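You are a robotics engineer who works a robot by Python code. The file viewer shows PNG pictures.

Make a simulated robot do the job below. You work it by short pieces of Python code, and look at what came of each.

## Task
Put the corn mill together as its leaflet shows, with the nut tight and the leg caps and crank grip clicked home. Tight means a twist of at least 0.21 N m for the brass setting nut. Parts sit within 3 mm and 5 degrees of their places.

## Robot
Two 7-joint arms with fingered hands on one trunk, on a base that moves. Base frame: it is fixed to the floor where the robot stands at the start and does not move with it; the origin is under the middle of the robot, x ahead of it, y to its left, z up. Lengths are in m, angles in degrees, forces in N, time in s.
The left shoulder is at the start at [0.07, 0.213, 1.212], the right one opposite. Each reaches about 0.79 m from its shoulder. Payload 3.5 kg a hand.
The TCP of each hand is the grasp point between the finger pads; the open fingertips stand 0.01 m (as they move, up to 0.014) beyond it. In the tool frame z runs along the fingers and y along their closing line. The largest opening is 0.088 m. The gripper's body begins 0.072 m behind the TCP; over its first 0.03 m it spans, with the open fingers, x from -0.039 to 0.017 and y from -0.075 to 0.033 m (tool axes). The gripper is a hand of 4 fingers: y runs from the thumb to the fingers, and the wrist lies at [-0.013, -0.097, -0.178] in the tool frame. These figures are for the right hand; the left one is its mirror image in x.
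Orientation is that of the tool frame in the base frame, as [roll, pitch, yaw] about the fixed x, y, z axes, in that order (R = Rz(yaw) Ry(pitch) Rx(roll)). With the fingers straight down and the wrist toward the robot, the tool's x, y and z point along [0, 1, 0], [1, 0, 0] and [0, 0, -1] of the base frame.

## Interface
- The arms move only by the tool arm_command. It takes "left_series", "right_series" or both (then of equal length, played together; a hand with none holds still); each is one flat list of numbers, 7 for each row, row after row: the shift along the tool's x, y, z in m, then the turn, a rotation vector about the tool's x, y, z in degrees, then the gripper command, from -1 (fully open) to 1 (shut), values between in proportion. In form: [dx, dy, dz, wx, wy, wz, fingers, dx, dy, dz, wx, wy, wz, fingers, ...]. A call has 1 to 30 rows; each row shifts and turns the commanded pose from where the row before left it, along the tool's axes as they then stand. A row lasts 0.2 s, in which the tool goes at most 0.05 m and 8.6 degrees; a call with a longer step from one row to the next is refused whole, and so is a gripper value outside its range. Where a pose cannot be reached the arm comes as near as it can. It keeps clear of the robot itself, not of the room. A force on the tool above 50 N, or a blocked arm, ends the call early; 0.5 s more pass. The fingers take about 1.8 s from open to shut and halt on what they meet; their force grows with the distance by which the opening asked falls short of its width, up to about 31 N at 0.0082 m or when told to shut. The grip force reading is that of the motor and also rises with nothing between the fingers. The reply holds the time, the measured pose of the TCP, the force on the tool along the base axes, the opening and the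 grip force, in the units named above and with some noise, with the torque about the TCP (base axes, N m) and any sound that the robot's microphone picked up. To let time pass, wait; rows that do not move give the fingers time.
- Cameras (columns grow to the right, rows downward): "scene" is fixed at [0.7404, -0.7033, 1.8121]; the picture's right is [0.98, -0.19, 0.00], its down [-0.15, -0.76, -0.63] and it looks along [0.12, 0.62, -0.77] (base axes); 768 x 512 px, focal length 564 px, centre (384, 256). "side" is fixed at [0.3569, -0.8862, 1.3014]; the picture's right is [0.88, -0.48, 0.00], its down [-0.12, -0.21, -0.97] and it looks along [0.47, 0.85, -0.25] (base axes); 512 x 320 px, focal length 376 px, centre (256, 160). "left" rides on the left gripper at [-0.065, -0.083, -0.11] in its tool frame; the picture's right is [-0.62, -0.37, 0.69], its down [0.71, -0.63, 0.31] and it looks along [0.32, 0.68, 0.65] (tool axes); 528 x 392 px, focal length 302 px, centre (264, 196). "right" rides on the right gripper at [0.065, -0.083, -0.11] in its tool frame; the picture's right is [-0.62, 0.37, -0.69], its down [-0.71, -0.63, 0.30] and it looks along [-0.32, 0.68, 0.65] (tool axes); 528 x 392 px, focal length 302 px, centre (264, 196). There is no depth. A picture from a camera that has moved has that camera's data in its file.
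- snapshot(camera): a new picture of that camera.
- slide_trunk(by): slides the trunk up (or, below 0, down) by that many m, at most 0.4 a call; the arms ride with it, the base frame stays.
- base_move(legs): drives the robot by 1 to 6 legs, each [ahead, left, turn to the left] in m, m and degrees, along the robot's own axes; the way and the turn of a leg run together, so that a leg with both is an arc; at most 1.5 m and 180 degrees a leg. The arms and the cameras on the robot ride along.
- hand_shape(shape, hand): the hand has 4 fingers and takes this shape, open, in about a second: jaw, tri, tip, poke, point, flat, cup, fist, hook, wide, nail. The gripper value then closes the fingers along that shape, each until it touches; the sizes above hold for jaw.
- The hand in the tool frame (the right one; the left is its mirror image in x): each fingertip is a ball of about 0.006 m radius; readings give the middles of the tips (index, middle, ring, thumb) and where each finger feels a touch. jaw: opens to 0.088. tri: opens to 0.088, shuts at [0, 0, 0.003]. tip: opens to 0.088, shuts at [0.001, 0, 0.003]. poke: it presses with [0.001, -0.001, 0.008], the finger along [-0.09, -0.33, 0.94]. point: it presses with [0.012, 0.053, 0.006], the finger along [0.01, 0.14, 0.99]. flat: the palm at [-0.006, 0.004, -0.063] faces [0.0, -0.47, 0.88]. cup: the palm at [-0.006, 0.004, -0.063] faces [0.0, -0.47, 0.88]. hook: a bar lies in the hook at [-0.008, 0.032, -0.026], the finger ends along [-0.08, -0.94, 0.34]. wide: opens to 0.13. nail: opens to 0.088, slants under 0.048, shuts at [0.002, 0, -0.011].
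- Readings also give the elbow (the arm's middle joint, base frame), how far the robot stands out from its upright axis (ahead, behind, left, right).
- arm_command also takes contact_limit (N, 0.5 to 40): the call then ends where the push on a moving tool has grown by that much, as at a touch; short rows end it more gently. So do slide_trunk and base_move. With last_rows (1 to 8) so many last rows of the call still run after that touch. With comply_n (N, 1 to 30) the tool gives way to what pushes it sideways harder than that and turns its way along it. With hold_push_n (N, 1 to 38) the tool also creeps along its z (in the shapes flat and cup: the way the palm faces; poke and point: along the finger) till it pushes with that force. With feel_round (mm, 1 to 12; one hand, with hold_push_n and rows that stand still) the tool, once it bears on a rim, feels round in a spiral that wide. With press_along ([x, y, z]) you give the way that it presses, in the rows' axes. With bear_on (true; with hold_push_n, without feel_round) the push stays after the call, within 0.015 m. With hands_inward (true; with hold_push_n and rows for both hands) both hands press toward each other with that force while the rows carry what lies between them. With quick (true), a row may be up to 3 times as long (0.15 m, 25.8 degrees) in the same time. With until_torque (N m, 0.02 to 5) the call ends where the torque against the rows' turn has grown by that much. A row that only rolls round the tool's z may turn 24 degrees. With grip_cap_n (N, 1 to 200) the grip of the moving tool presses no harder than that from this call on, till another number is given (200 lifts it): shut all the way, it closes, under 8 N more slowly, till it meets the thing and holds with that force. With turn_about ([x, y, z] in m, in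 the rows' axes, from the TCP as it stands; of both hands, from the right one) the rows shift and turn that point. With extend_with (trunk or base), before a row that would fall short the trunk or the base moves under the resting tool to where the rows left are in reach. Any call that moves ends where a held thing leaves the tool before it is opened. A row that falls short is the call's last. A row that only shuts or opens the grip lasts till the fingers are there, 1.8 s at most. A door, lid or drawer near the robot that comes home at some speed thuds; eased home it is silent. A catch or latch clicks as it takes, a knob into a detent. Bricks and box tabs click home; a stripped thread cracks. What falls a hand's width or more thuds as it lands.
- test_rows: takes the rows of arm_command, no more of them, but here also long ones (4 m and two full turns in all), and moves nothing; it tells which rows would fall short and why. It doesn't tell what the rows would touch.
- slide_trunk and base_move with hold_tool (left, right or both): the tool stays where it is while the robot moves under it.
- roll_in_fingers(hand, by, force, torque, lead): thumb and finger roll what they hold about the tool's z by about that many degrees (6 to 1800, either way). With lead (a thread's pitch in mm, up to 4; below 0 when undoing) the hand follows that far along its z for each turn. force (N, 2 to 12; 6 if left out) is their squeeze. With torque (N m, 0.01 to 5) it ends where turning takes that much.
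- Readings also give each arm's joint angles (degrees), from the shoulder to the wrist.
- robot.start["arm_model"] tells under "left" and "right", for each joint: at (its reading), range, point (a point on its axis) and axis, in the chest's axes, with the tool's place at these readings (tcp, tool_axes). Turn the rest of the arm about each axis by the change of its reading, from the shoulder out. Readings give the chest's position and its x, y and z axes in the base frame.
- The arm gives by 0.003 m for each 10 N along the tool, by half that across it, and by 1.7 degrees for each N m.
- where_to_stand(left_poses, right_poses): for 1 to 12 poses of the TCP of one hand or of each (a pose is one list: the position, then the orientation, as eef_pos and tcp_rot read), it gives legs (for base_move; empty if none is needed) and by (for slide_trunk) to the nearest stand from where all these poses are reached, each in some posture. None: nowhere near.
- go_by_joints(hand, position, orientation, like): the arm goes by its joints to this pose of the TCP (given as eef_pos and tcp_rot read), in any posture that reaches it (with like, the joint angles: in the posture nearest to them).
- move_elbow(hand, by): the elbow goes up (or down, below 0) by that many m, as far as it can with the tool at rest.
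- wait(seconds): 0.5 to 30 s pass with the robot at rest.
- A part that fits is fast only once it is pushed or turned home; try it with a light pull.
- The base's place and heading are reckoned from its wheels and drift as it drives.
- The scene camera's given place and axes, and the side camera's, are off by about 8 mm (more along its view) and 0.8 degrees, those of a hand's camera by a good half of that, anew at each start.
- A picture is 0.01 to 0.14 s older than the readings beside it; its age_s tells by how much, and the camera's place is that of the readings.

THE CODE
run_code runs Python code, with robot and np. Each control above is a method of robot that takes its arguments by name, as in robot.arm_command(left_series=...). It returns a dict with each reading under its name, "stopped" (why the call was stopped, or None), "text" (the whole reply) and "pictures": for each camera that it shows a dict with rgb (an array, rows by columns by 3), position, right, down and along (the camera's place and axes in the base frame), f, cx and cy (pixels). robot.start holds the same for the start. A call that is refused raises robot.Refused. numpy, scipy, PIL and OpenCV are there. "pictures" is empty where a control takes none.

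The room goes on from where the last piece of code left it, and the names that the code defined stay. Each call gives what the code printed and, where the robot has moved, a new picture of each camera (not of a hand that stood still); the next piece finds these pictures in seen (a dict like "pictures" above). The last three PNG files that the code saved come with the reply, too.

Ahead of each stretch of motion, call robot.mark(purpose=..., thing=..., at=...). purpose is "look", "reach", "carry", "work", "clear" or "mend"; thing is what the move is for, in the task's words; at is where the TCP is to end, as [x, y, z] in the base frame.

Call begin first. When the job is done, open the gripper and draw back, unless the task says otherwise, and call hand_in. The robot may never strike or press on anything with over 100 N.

Request:
begin()

```text
The code runs in /workdir/runs/start0.
t: 0.0
left_eef_pos: [0.4687, 0.2348, 1.1838]
left_tcp_rot: [-179.8, 0.0, 90.0]
left_wrist_force: [0.4, -0.5, -0.4]
left_wrist_torque: [-0.04, -0.01, 0.02]
left_width: 0.0874
left_finger_force: 0.1
left_shape: jaw
left_fingertips: [[-0.0043, 0.0485, 0.0015], [0.0089, 0.0501, 0.0032], [0.0236, 0.0507, 0.0002], [-0.0009, -0.0502, 0.0008]]
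left_joint angles: [162.0, 43.9, 43.5, 119.4, 60.4, -11.6, -21.6]
left_elbow: [0.1618, 0.404, 1.4196]
right_eef_pos: [0.5202, -0.1571, 1.1655]
right_tcp_rot: [-179.9, 0.0, 89.9]
right_wrist_force: [0.7, -0.9, -0.4]
right_wrist_torque: [0.03, -0.01, 0.0]
right_width: 0.0878
right_finger_force: 0.0
right_shape: jaw
right_fingertips: [[0.0055, 0.0485, 0.0026], [-0.0091, 0.0508, 0.0027], [-0.0234, 0.0491, -0.0001], [0.0003, -0.0496, 0.0005]]
right_joint angles: [153.2, 25.2, 42.5, 109.6, 49.3, -11.2, -11.5]
right_elbow: [0.2119, -0.3197, 1.4502]
trunk travel left (down, up): [-0.775, 0.065]
robot x, y, heading: [0.0012, 0.0013, -0.1]
stands out: [0.584, 0.265, 0.479, 0.392]
chest position: [0.0034, 0.0009, 1.2116]
chest axes: [[1.0, 0.0, -0.0026], [0.0, 1.0, -0.0004], [0.0026, 0.0004, 1.0]]
at 0 s; pictures: scene, right, left, side
```

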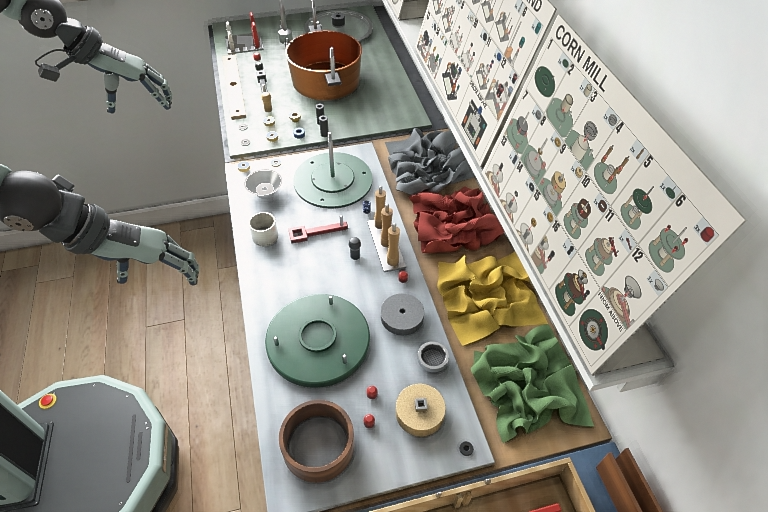

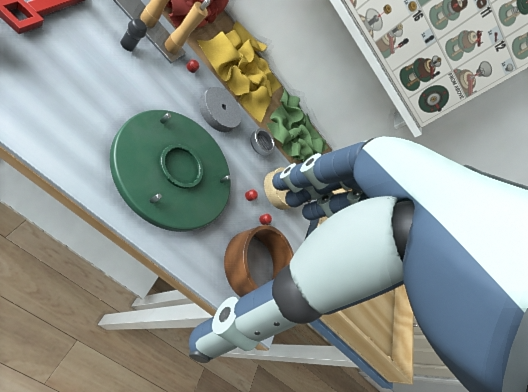

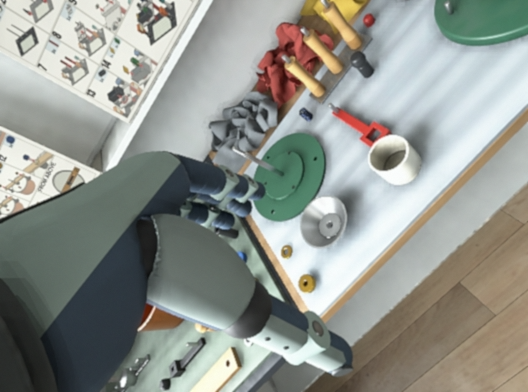

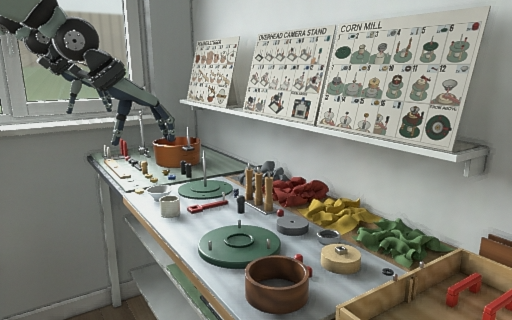

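```python
from PIL import Image
import cv2
print(robot.start.keys())
P=robot.start['pictures']
for k,v in P.items():
    print(k,{a:(b if a!='rgb' else b.shape) for a,b in v.items()})
def crop(pic,box,s,name):
    im=Image.fromarray(pic['rgb'] if isinstance(pic,dict) else pic).crop(box)
    im=im.resize((int(im.width*s),int(im.height*s)),Image.LANCZOS); im.save(name); return im
crop(P['scene'],(480,0,768,400),3.5,'a.png')
crop(P['side'],(310,10,500,160),7,'b.png')
crop(P['scene'],(200,100,520,512),3.2,'c.png')
print(robot.start['arm_model'])
```

```text
dict_keys(['stopped', 'text', 't', 'left_eef_pos', 'left_tcp_rot', 'left_wrist_force', 'left_wrist_torque', 'left_width', 'left_finger_force', 'left_shape', 'left_fingertips', 'left_joint angles', 'left_elbow', 'right_eef_pos', 'right_tcp_rot', 'right_wrist_force', 'right_wrist_torque', 'right_width', 'right_finger_force', 'right_shape', 'right_fingertips', 'right_joint angles', 'right_elbow', 'trunk travel left (down, up)', 'robot x, y, heading', 'stands out', 'chest position', 'chest axes', 'pictures', 'arm_model'])
scene {'position': array([ 0.7404, -0.7033,  1.8121]), 'right': array([ 0.9817, -0.1904,  0.    ]), 'down': array([-0.1471, -0.7585, -0.6349]), 'along': array([ 0.1209,  0.6233, -0.7726]), 'f': 563.9, 'cx': 384.0, 'cy': 256.0, 'age_s': 0.03, 'rgb': (512, 768, 3)}
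right {'position': array([ 0.4363, -0.0914,  1.2752]), 'right': array([ 0.368 , -0.6212,  0.6919]), 'down': array([-0.6311, -0.7133, -0.3048]), 'along': array([ 0.6829, -0.3246, -0.6545]), 'f': 301.6, 'cx': 264.0, 'cy': 196.0, 'age_s': 0.045, 'rgb': (392, 528, 3)}
left {'position': array([0.3859, 0.1715, 1.2934]), 'right': array([-0.3683, -0.6206, -0.6923]), 'down': array([-0.631 ,  0.7137, -0.3041]), 'along': array([ 0.6829,  0.3249, -0.6544]), 'f': 301.6, 'cx': 264.0, 'cy': 196.0, 'age_s': 0.024, 'rgb': (392, 528, 3)}
side {'position': array([ 0.3569, -0.8862,  1.3014]), 'right': array([ 0.8767, -0.481 ,  0.    ]), 'down': array([-0.1179, -0.2149, -0.9695]), 'along': array([ 0.4663,  0.85  , -0.2452]), 'f': 375.8, 'cx': 256.0, 'cy': 160.0, 'age_s': 0.033, 'rgb': (320, 512, 3)}
{'left': {'at': [162.01, 43.85, 43.46, 119.38, 60.43, -11.61, -21.58], 'range': [[-66.0, 170.0], [-23.0, 147.0], [-147.0, 147.0], [2.0, 144.0], [-84.0, 84.0], [-115.0, 115.0], [-172.0, 172.0]], 'point': [[0.0668, 0.1449, 0.0004], [0.0668, 0.2124, 0.0004], [0.0864, 0.2737, 0.0612], [0.1562, 0.4024, 0.2098], [0.3113, 0.2417, 0.2003], [0.3649, 0.2471, 0.1521], [0.3982, 0.2471, 0.1083]], 'axis': [[0.0, -1.0, -0.0004], [-0.9519, -0.0001, 0.3064], [-0.2209, -0.6925, -0.6867], [0.5007, 0.5237, -0.6892], [0.6031, 0.36, 0.7118], [0.293, -0.93, 0.2222], [-0.6053, -0.0005, 0.796]], 'slides': [False, False, False, False, False, False, False], 'tcp': [0.4626, 0.2346, -0.0253], 'tool_axes': [[-0.0002, 1.0, 0.0005], [1.0, 0.0002, 0.0043], [0.0043, 0.0005, -1.0]]}, 'right': {'at': [153.19, 25.16, 42.46, 109.62, 49.35, -11.23, -11.5], 'range': [[-66.0, 170.0], [-23.0, 147.0], [-147.0, 147.0], [2.0, 144.0], [-84.0, 84.0], [-115.0, 115.0], [-172.0, 172.0]], 'point': [[0.0668, -0.1459, 0.0003], [0.0668, -0.2134, 0.0002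], [0.1028, -0.2511, 0.0718], [0.2095, -0.3213, 0.2367], [0.3625, -0.1677, 0.1823], [0.4164, -0.1705, 0.1342], [0.4497, -0.1705, 0.0905]], 'axis': [[0.0, -1.0, -0.0004], [0.8936, 0.0002, -0.4488], [0.4062, -0.4256, 0.8087], [-0.4625, 0.6675, 0.5836], [-0.6473, 0.1956, -0.7367], [-0.1584, -0.9799, -0.121], [0.6053, 0.0005, -0.796]], 'slides': [False, False, False, False, False, False, False], 'tcp': [0.514, -0.1578, -0.0432], 'tool_axes': [[-0.0003, 1.0, 0.0004], [1.0, 0.0003, 0.0043], [0.0043, 0.0004, -1.0]]}}
at 0 s; pictures: a.png, b.png, c.png
```

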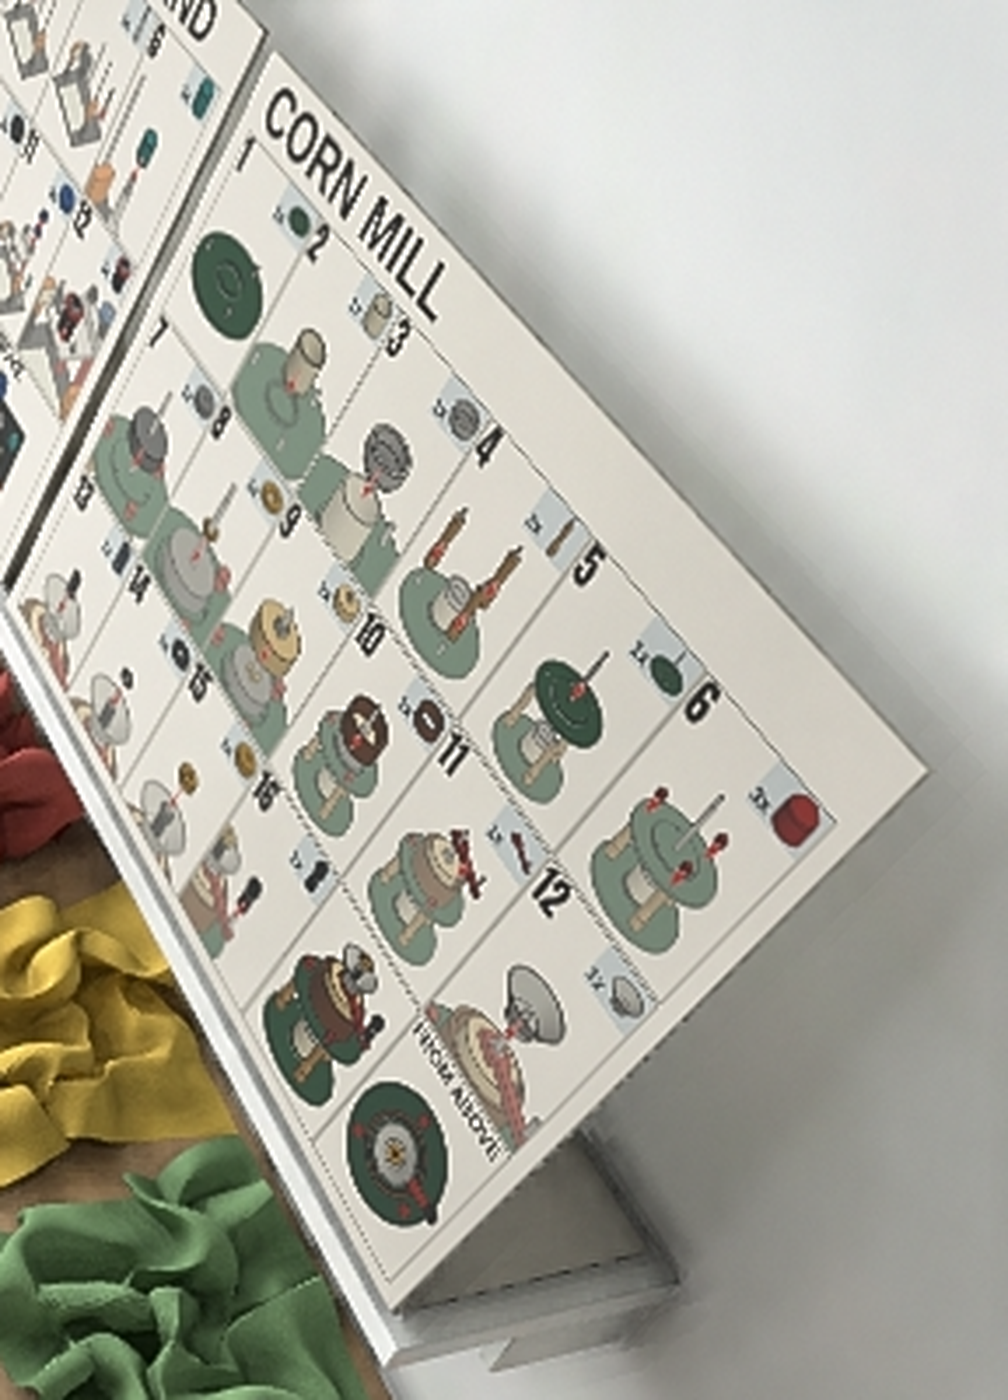

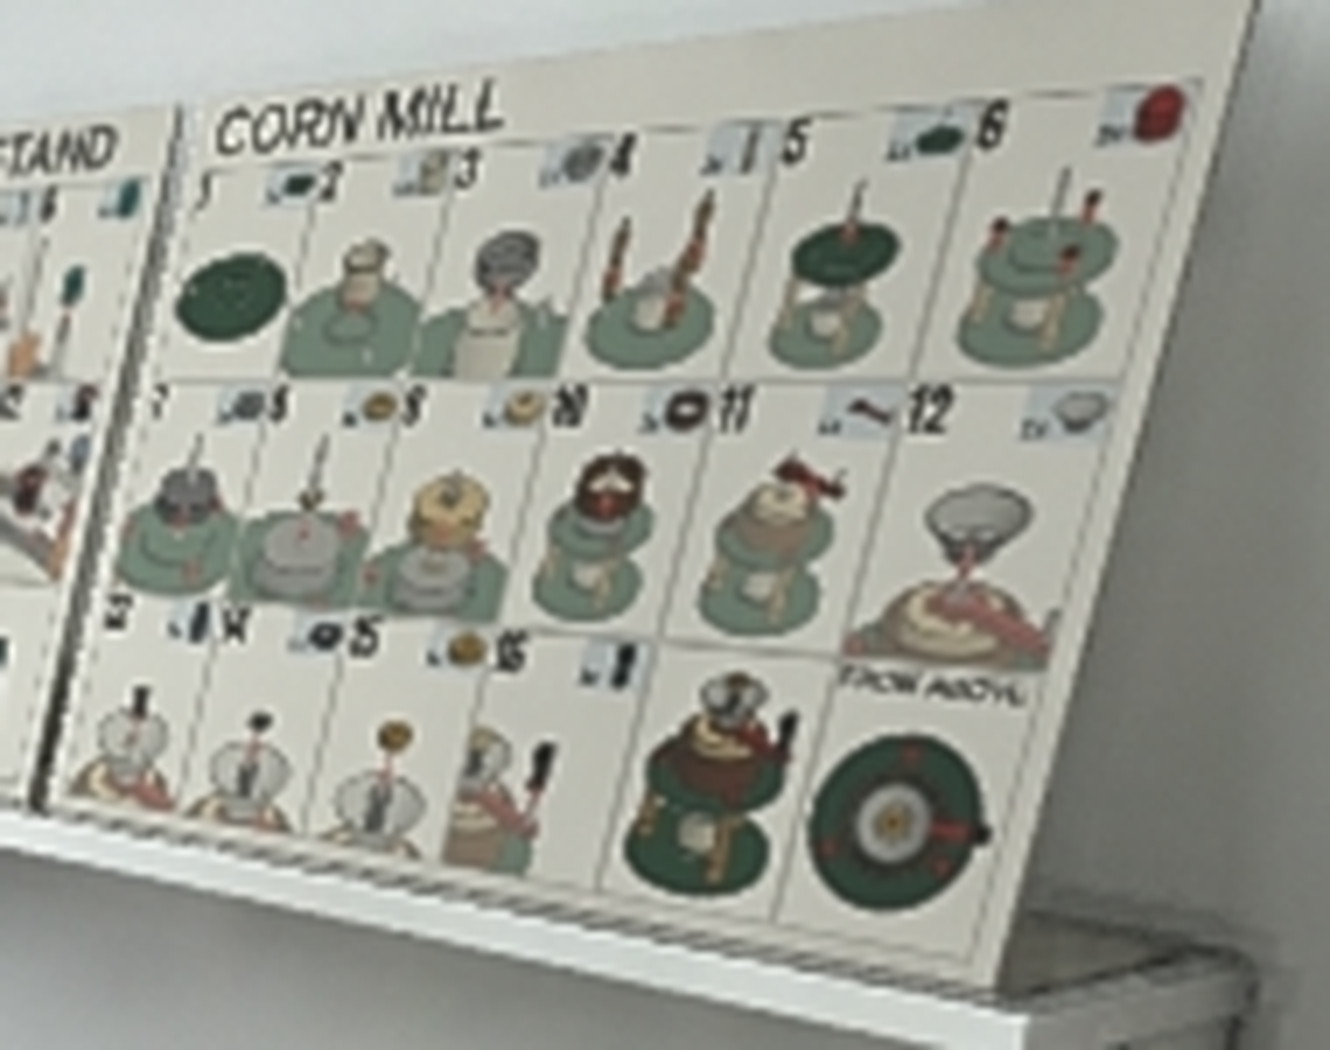

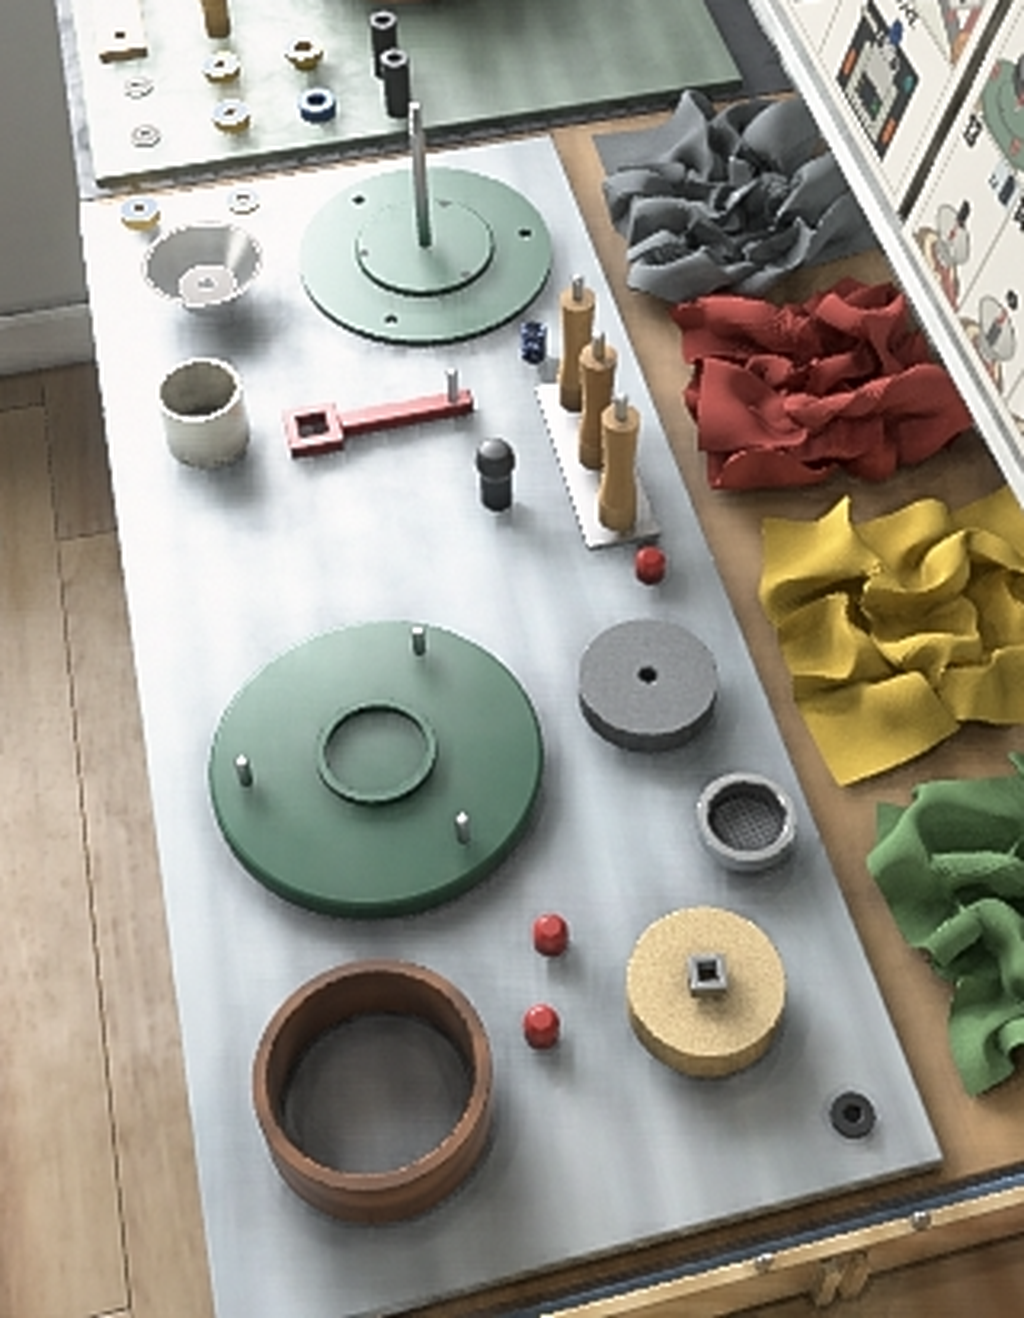

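```python
def snap(cam,n=1):
    acc=None
    for i in range(n):
        r=robot.snapshot(camera=cam)
        p=r['pictures'][cam]
        acc=p['rgb'].astype(float) if acc is None else acc+p['rgb']
    q=dict(p); q['rgb']=np.clip(acc/n+0.5,0,255).astype(np.uint8); q['state']={k:v for k,v in r.items() if k not in('pictures','text')}
    return q
S0={c:snap(c,8) for c in ['scene','side','left','right']}
print(S0['scene']['state']['t'])
im=S0['scene']['rgb']
src=np.float32([[480+275/3.5,55/3.5],[480+928/3.5,770/3.5],[480+395/3.5,1310/3.5],[480+10/3.5,600/3.5]])
dst=np.float32([[0,0],[1800,0],[1800,1200],[0,1200]])
H=cv2.getPerspectiveTransform(src,dst)
w=cv2.warpPerspective(im,H,(1800,1300),flags=cv2.INTER_LANCZOS4)
Image.fromarray(w).save('a.png')
crop(S0['right'],(300,0,528,160),5,'b.png')
crop(S0['left'],(180,0,460,310),4,'c.png')
```

```text
Traceback (most recent call last):
  File "code2", line 11, in <module>
    print(S0['scene']['state']['t'])
          ~~~~~~~~~~~~~~~~~~~~^^^^^
KeyError: 't'
at 0 s; pictures: none, as the robot has not moved
```

```python
print(S0['scene']['state'])
im=S0['scene']['rgb']
src=np.float32([[480+275/3.5,55/3.5],[480+928/3.5,770/3.5],[480+395/3.5,1310/3.5],[480+10/3.5,600/3.5]])
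dst=np.float32([[0,0],[1800,0],[1800,1200],[0,1200]])
H=cv2.getPerspectiveTransform(src,dst)
w=cv2.warpPerspective(im,H,(1800,1300),flags=cv2.INTER_LANCZOS4)
Image.fromarray(w).save('a.png')
crop(S0['right'],(300,0,528,160),5,'b.png')
crop(S0['left'],(180,0,460,310),4,'c.png')
```

```text
{'stopped': None, 'taken': ''}
at 0 s; pictures: a.png, b.png, c.png
```

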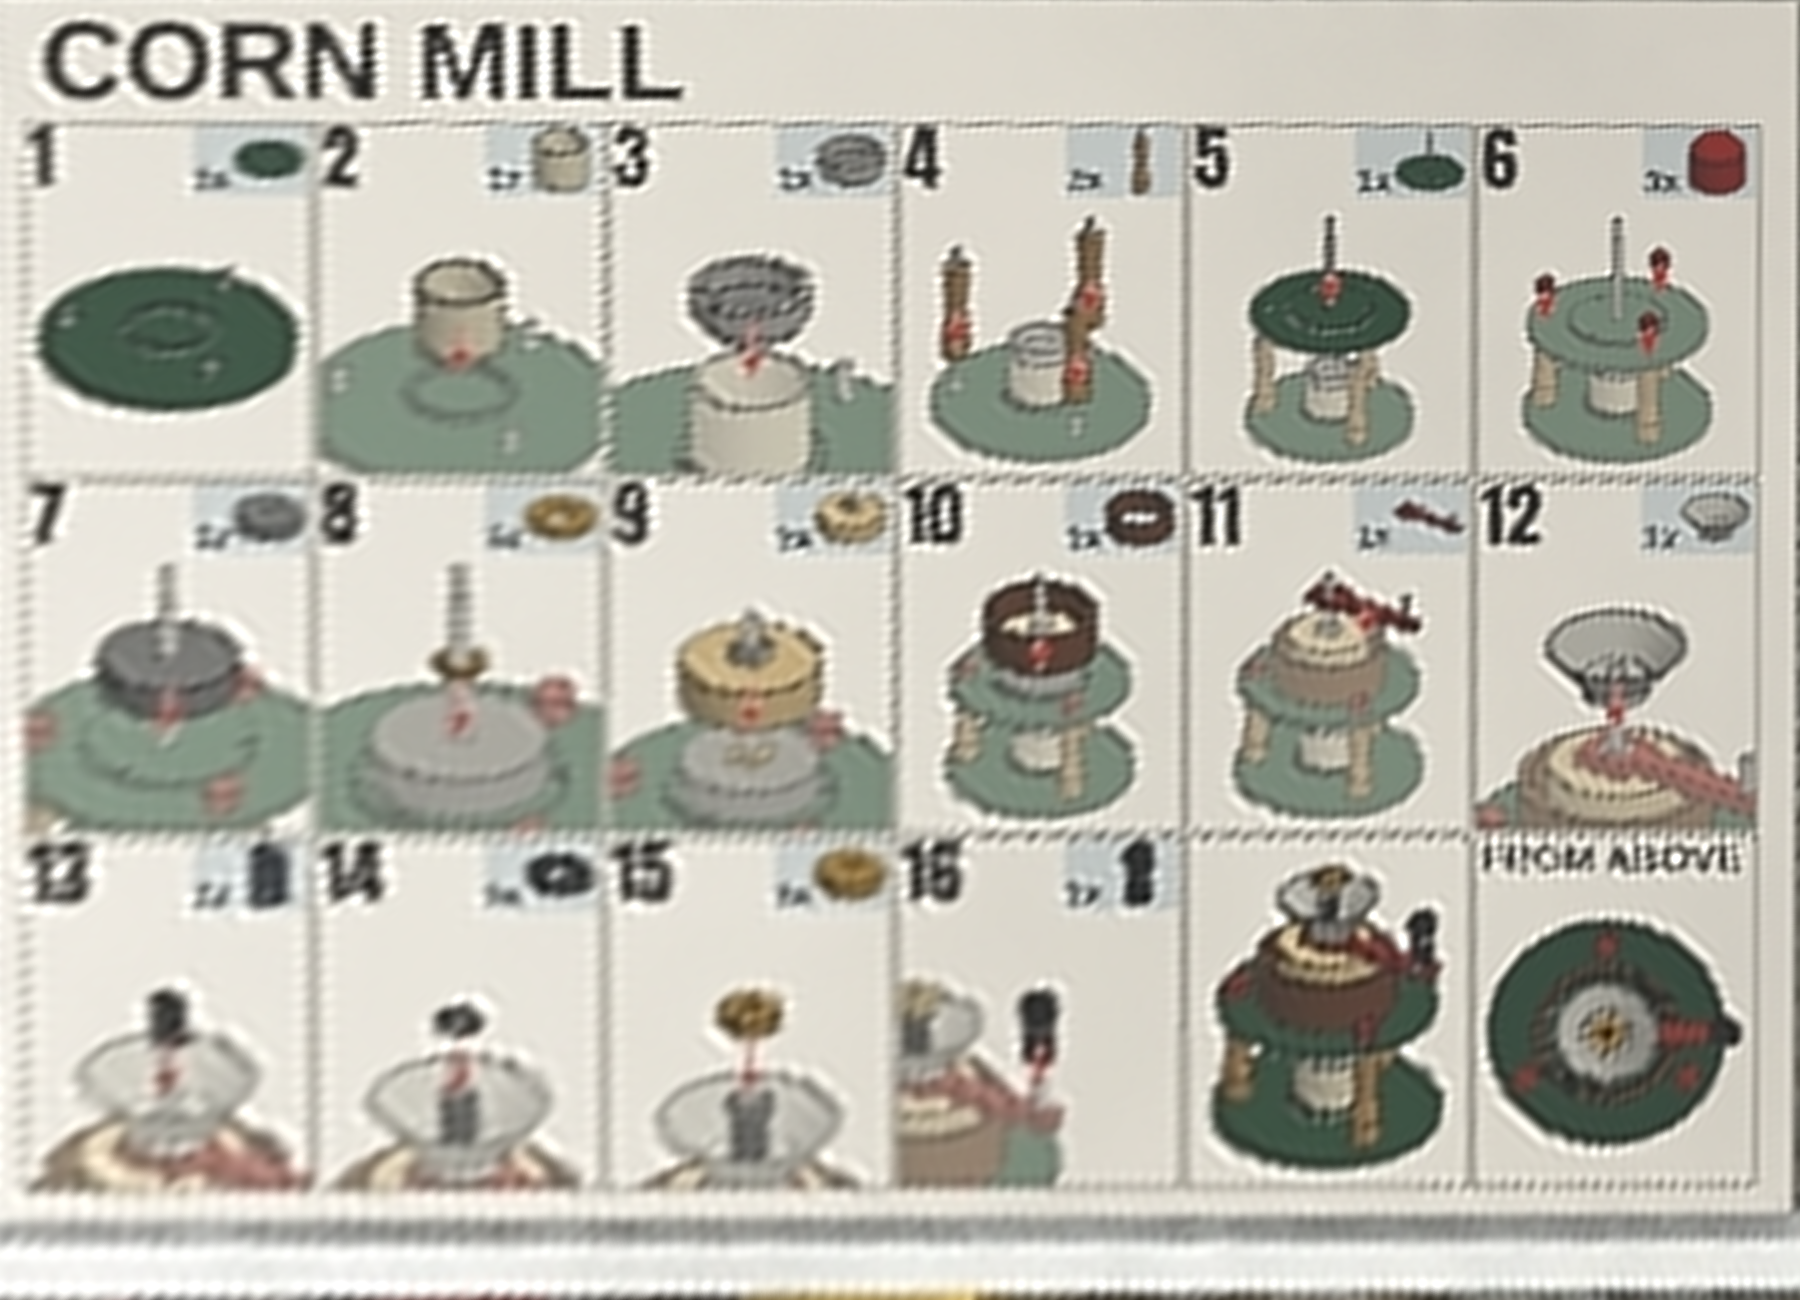

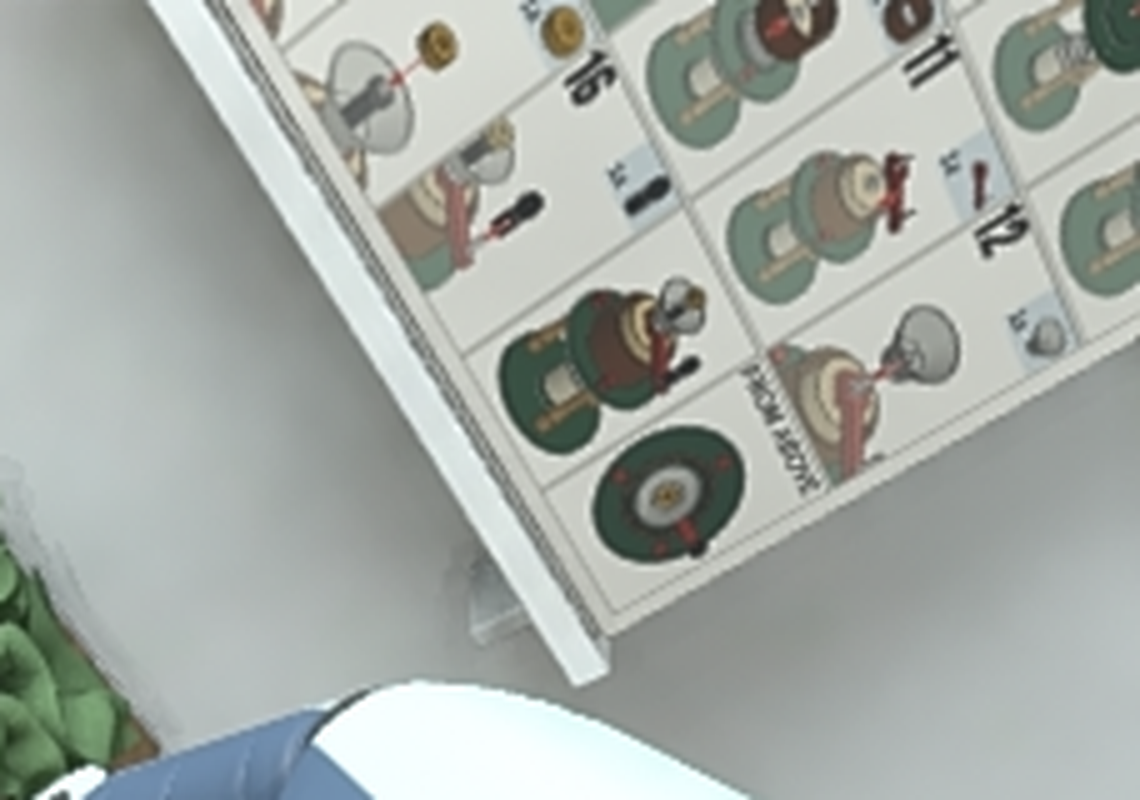

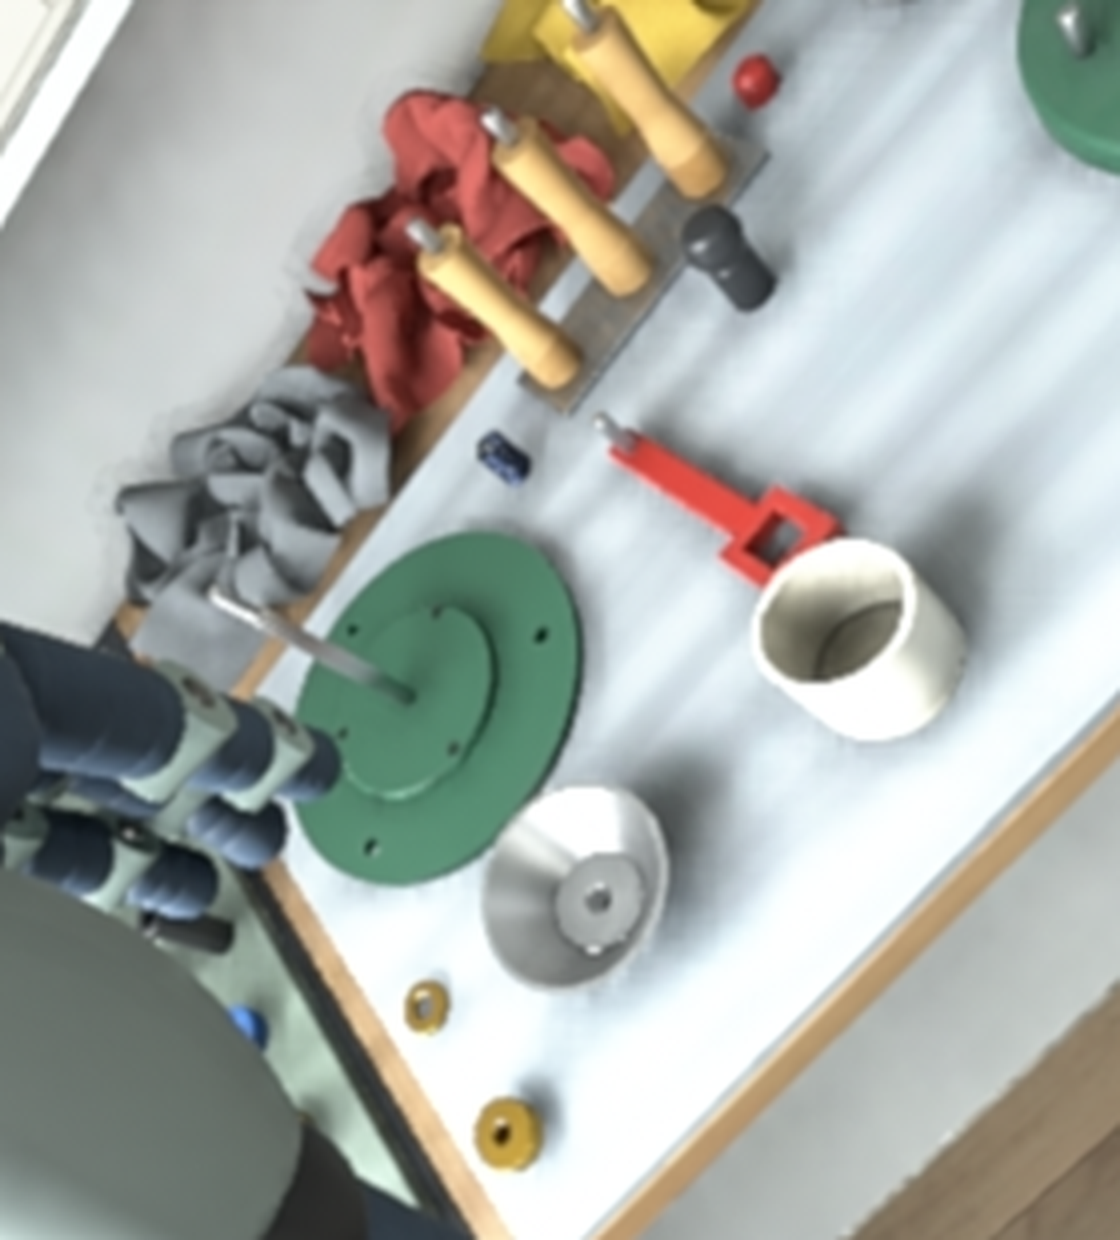

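```python
from PIL import ImageDraw
from scipy.spatial.transform import Rotation as Rot
from scipy.optimize import least_squares
def zoom(pic,box,s,name=None,step=10,pts=None,lines=None,gamma=1.0):
    a=pic['rgb'] if isinstance(pic,dict) else pic
    if gamma!=1.0: a=(255*(a/255.)**gamma).astype(np.uint8)
    im=Image.fromarray(a).crop(box)
    im=im.resize((int(im.width*s),int(im.height*s)),Image.BICUBIC)
    d=ImageDraw.Draw(im)
    # coordinates: continuous, pixel i spans i..i+1
    for x in range((box[0]//step+1)*step,box[2],step):
        X=(x-box[0])*s; d.line([X,0,X,6],fill=(255,0,255)); d.text((X+2,6),str(x),fill=(255,0,255))
    for y in range((box[1]//step+1)*step,box[3],step):
        Y=(y-box[1])*s; d.line([0,Y,6,Y],fill=(255,0,255)); d.text((8,Y-5),str(y),fill=(255,0,255))
    if pts is not None:
        for p in pts:
            X,Y=(p[0]-box[0])*s,(p[1]-box[1])*s
            d.line([X-5,Y,X+5,Y],fill=(0,255,255)); d.line([X,Y-5,X,Y+5],fill=(0,255,255))
    if lines is not None:
        for L in lines:
            for p in L:
                X,Y=(p[0]-box[0])*s,(p[1]-box[1])*s
                d.ellipse([X-1,Y-1,X+1,Y+1],fill=(255,0,255))
    if name: im.save(name)
    return im
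zoom(S0['scene'],(250,265,480,500),6,'a.png')
zoom(S0['scene'],(225,120,425,295),7,'b.png')
zoom(S0['side'],(130,135,410,320),6,'c.png')
```

```text
at 0 s; pictures: a.png, b.png, c.png
```

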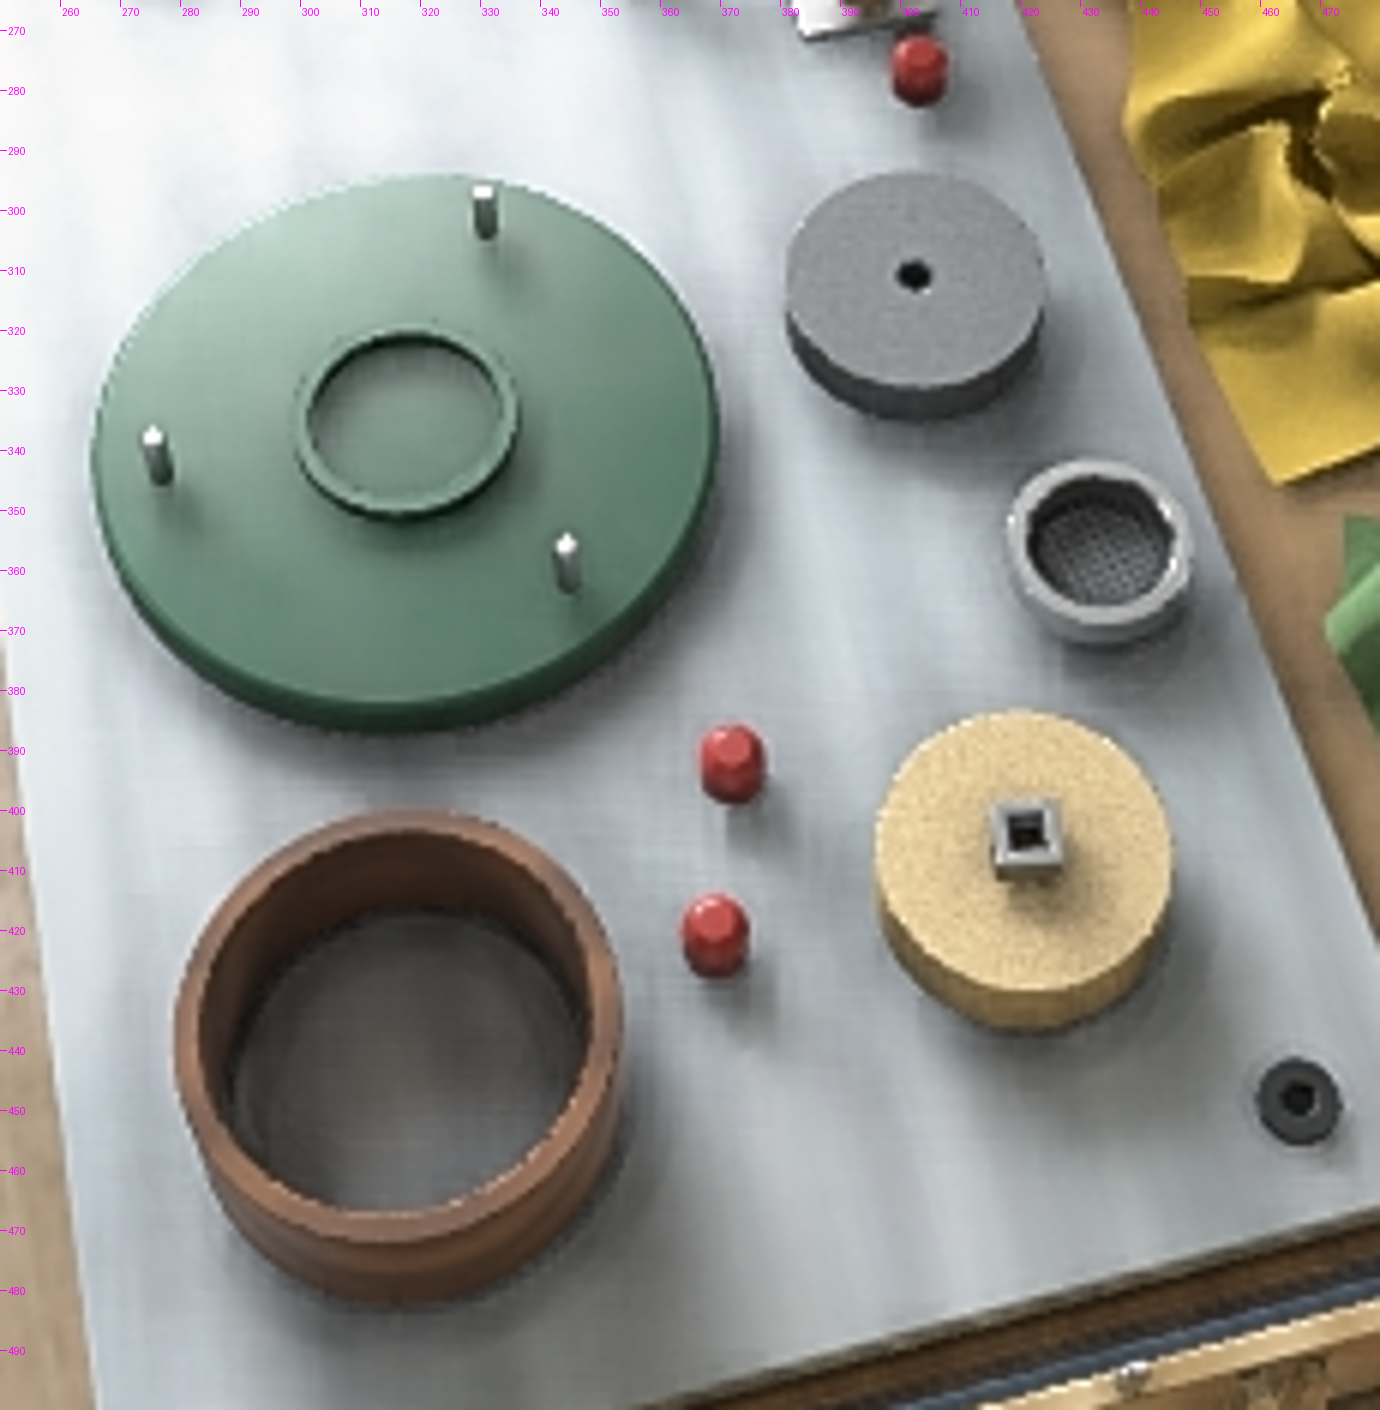

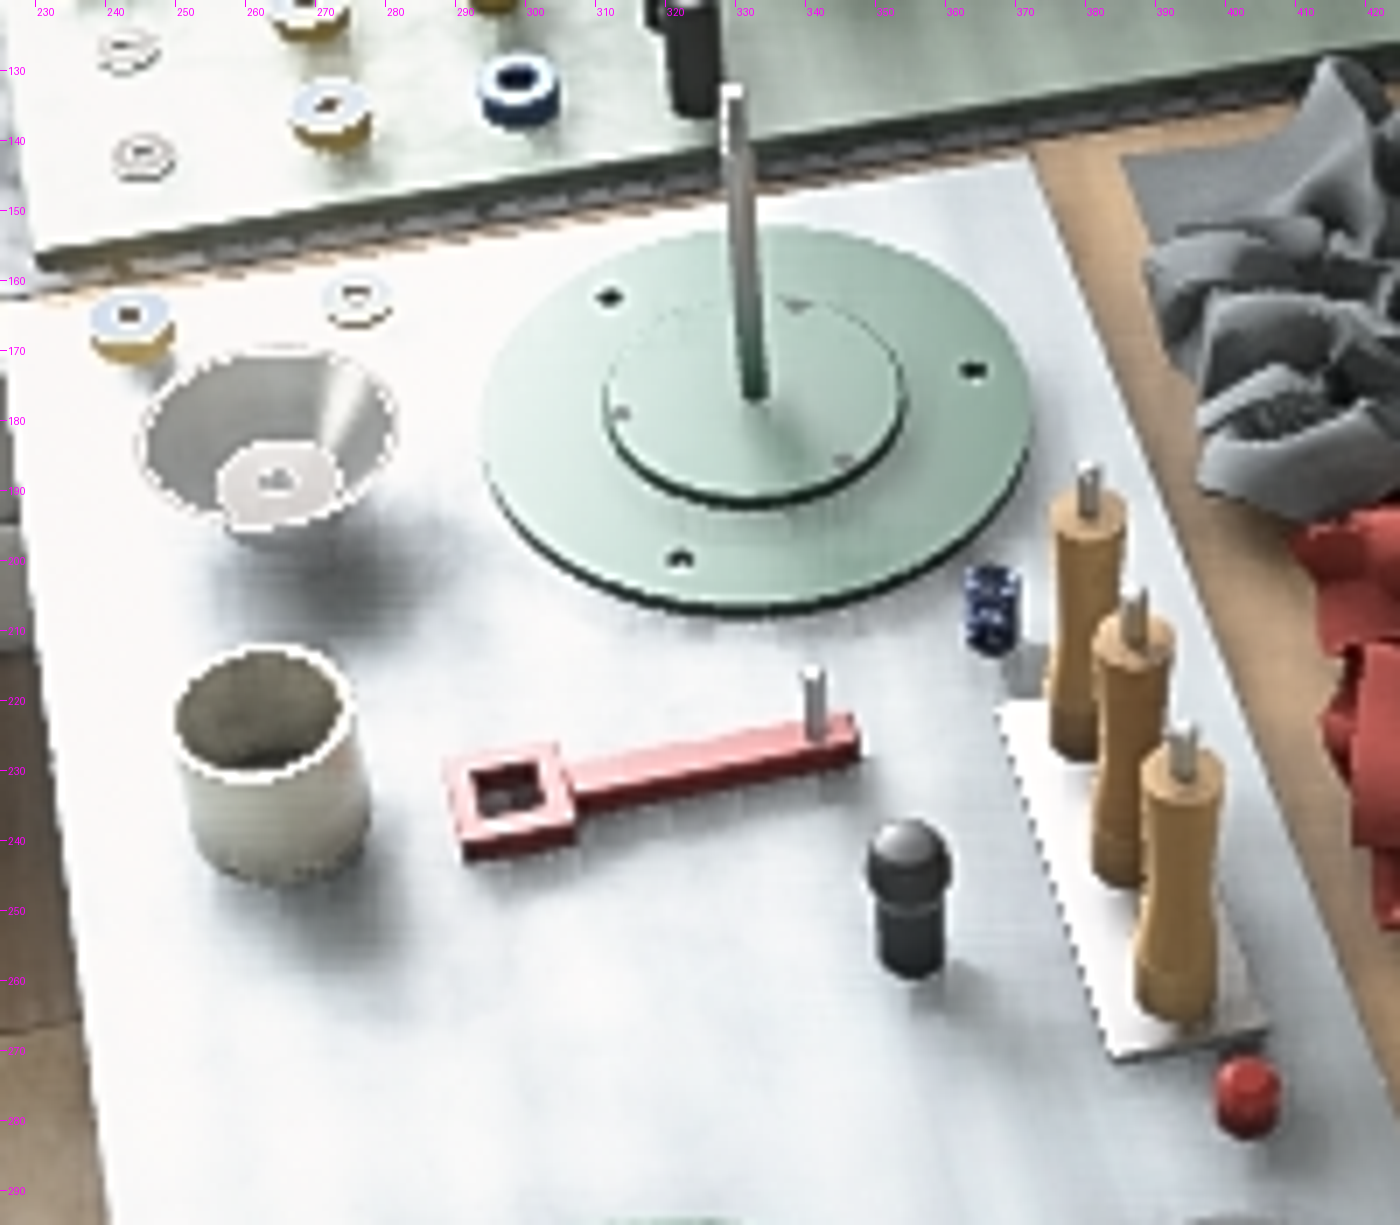

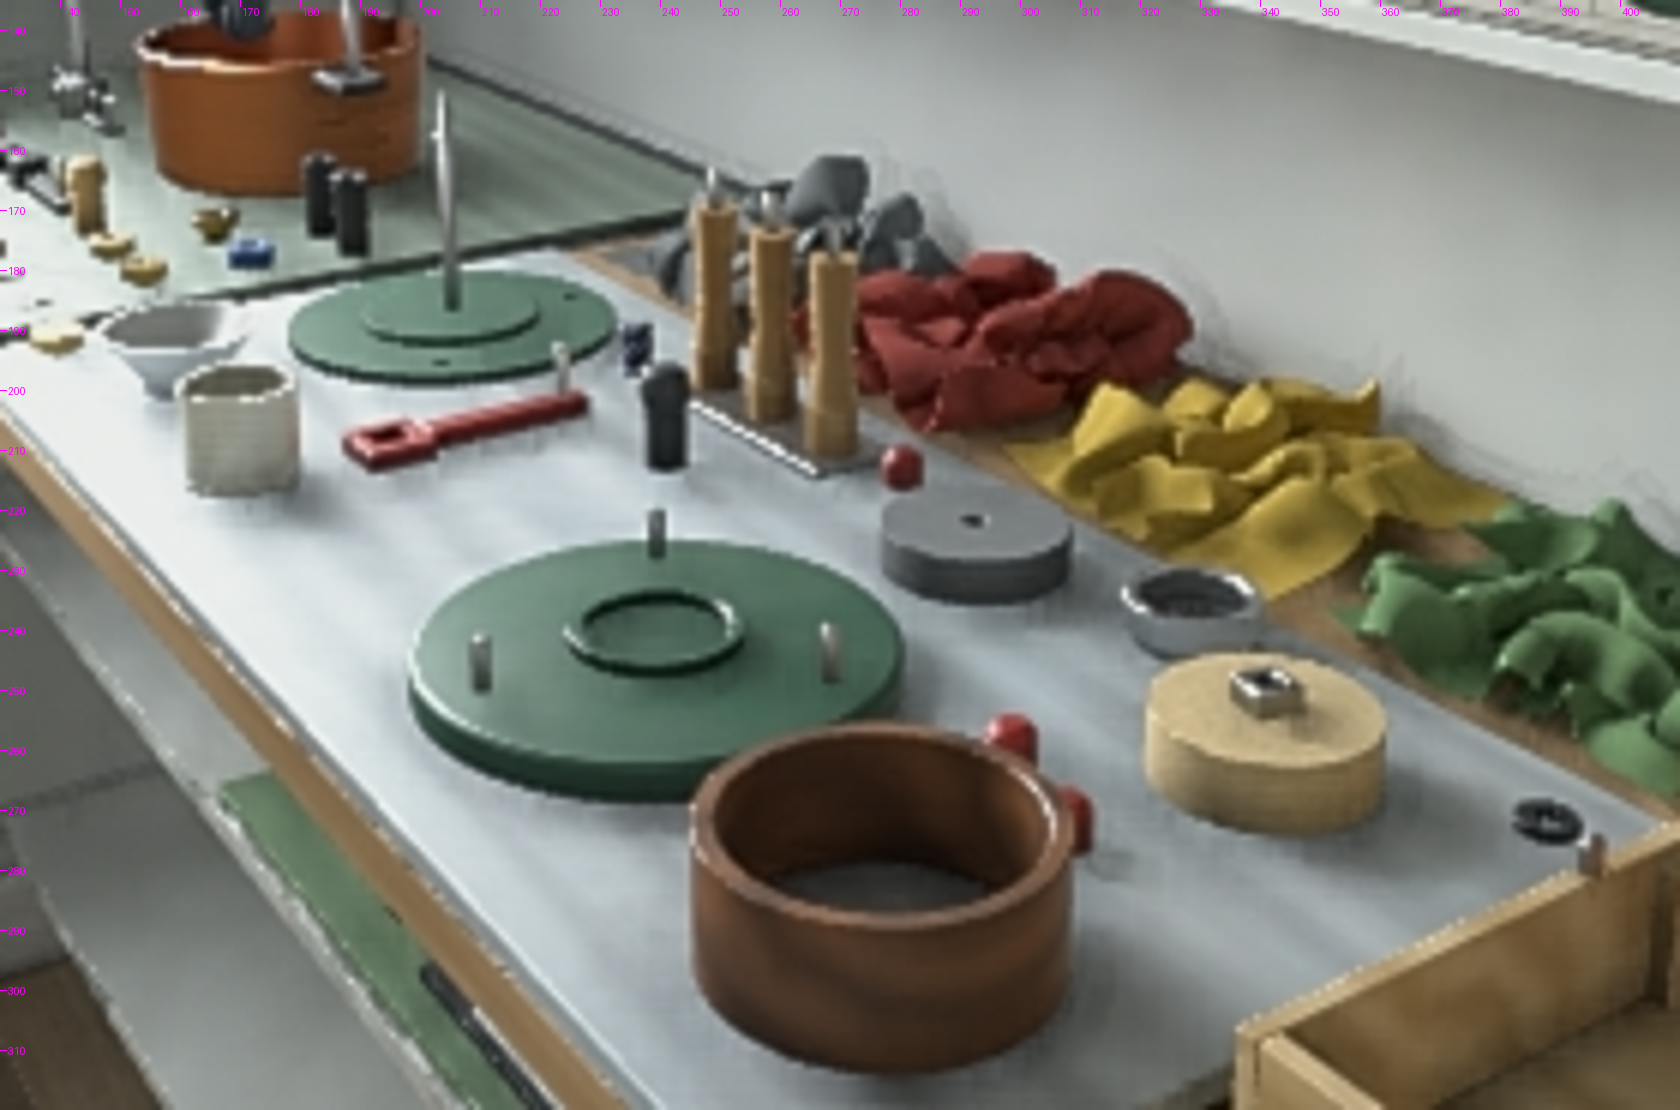

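```python
zoom(S0['right'],(100,0,310,250),6,'a.png')
zoom(S0['left'],(220,90,440,310),6,'b.png')
zoom(S0['left'],(270,0,528,130),6,'c.png')
```

```text
at 0 s; pictures: a.png, b.png, c.png
```

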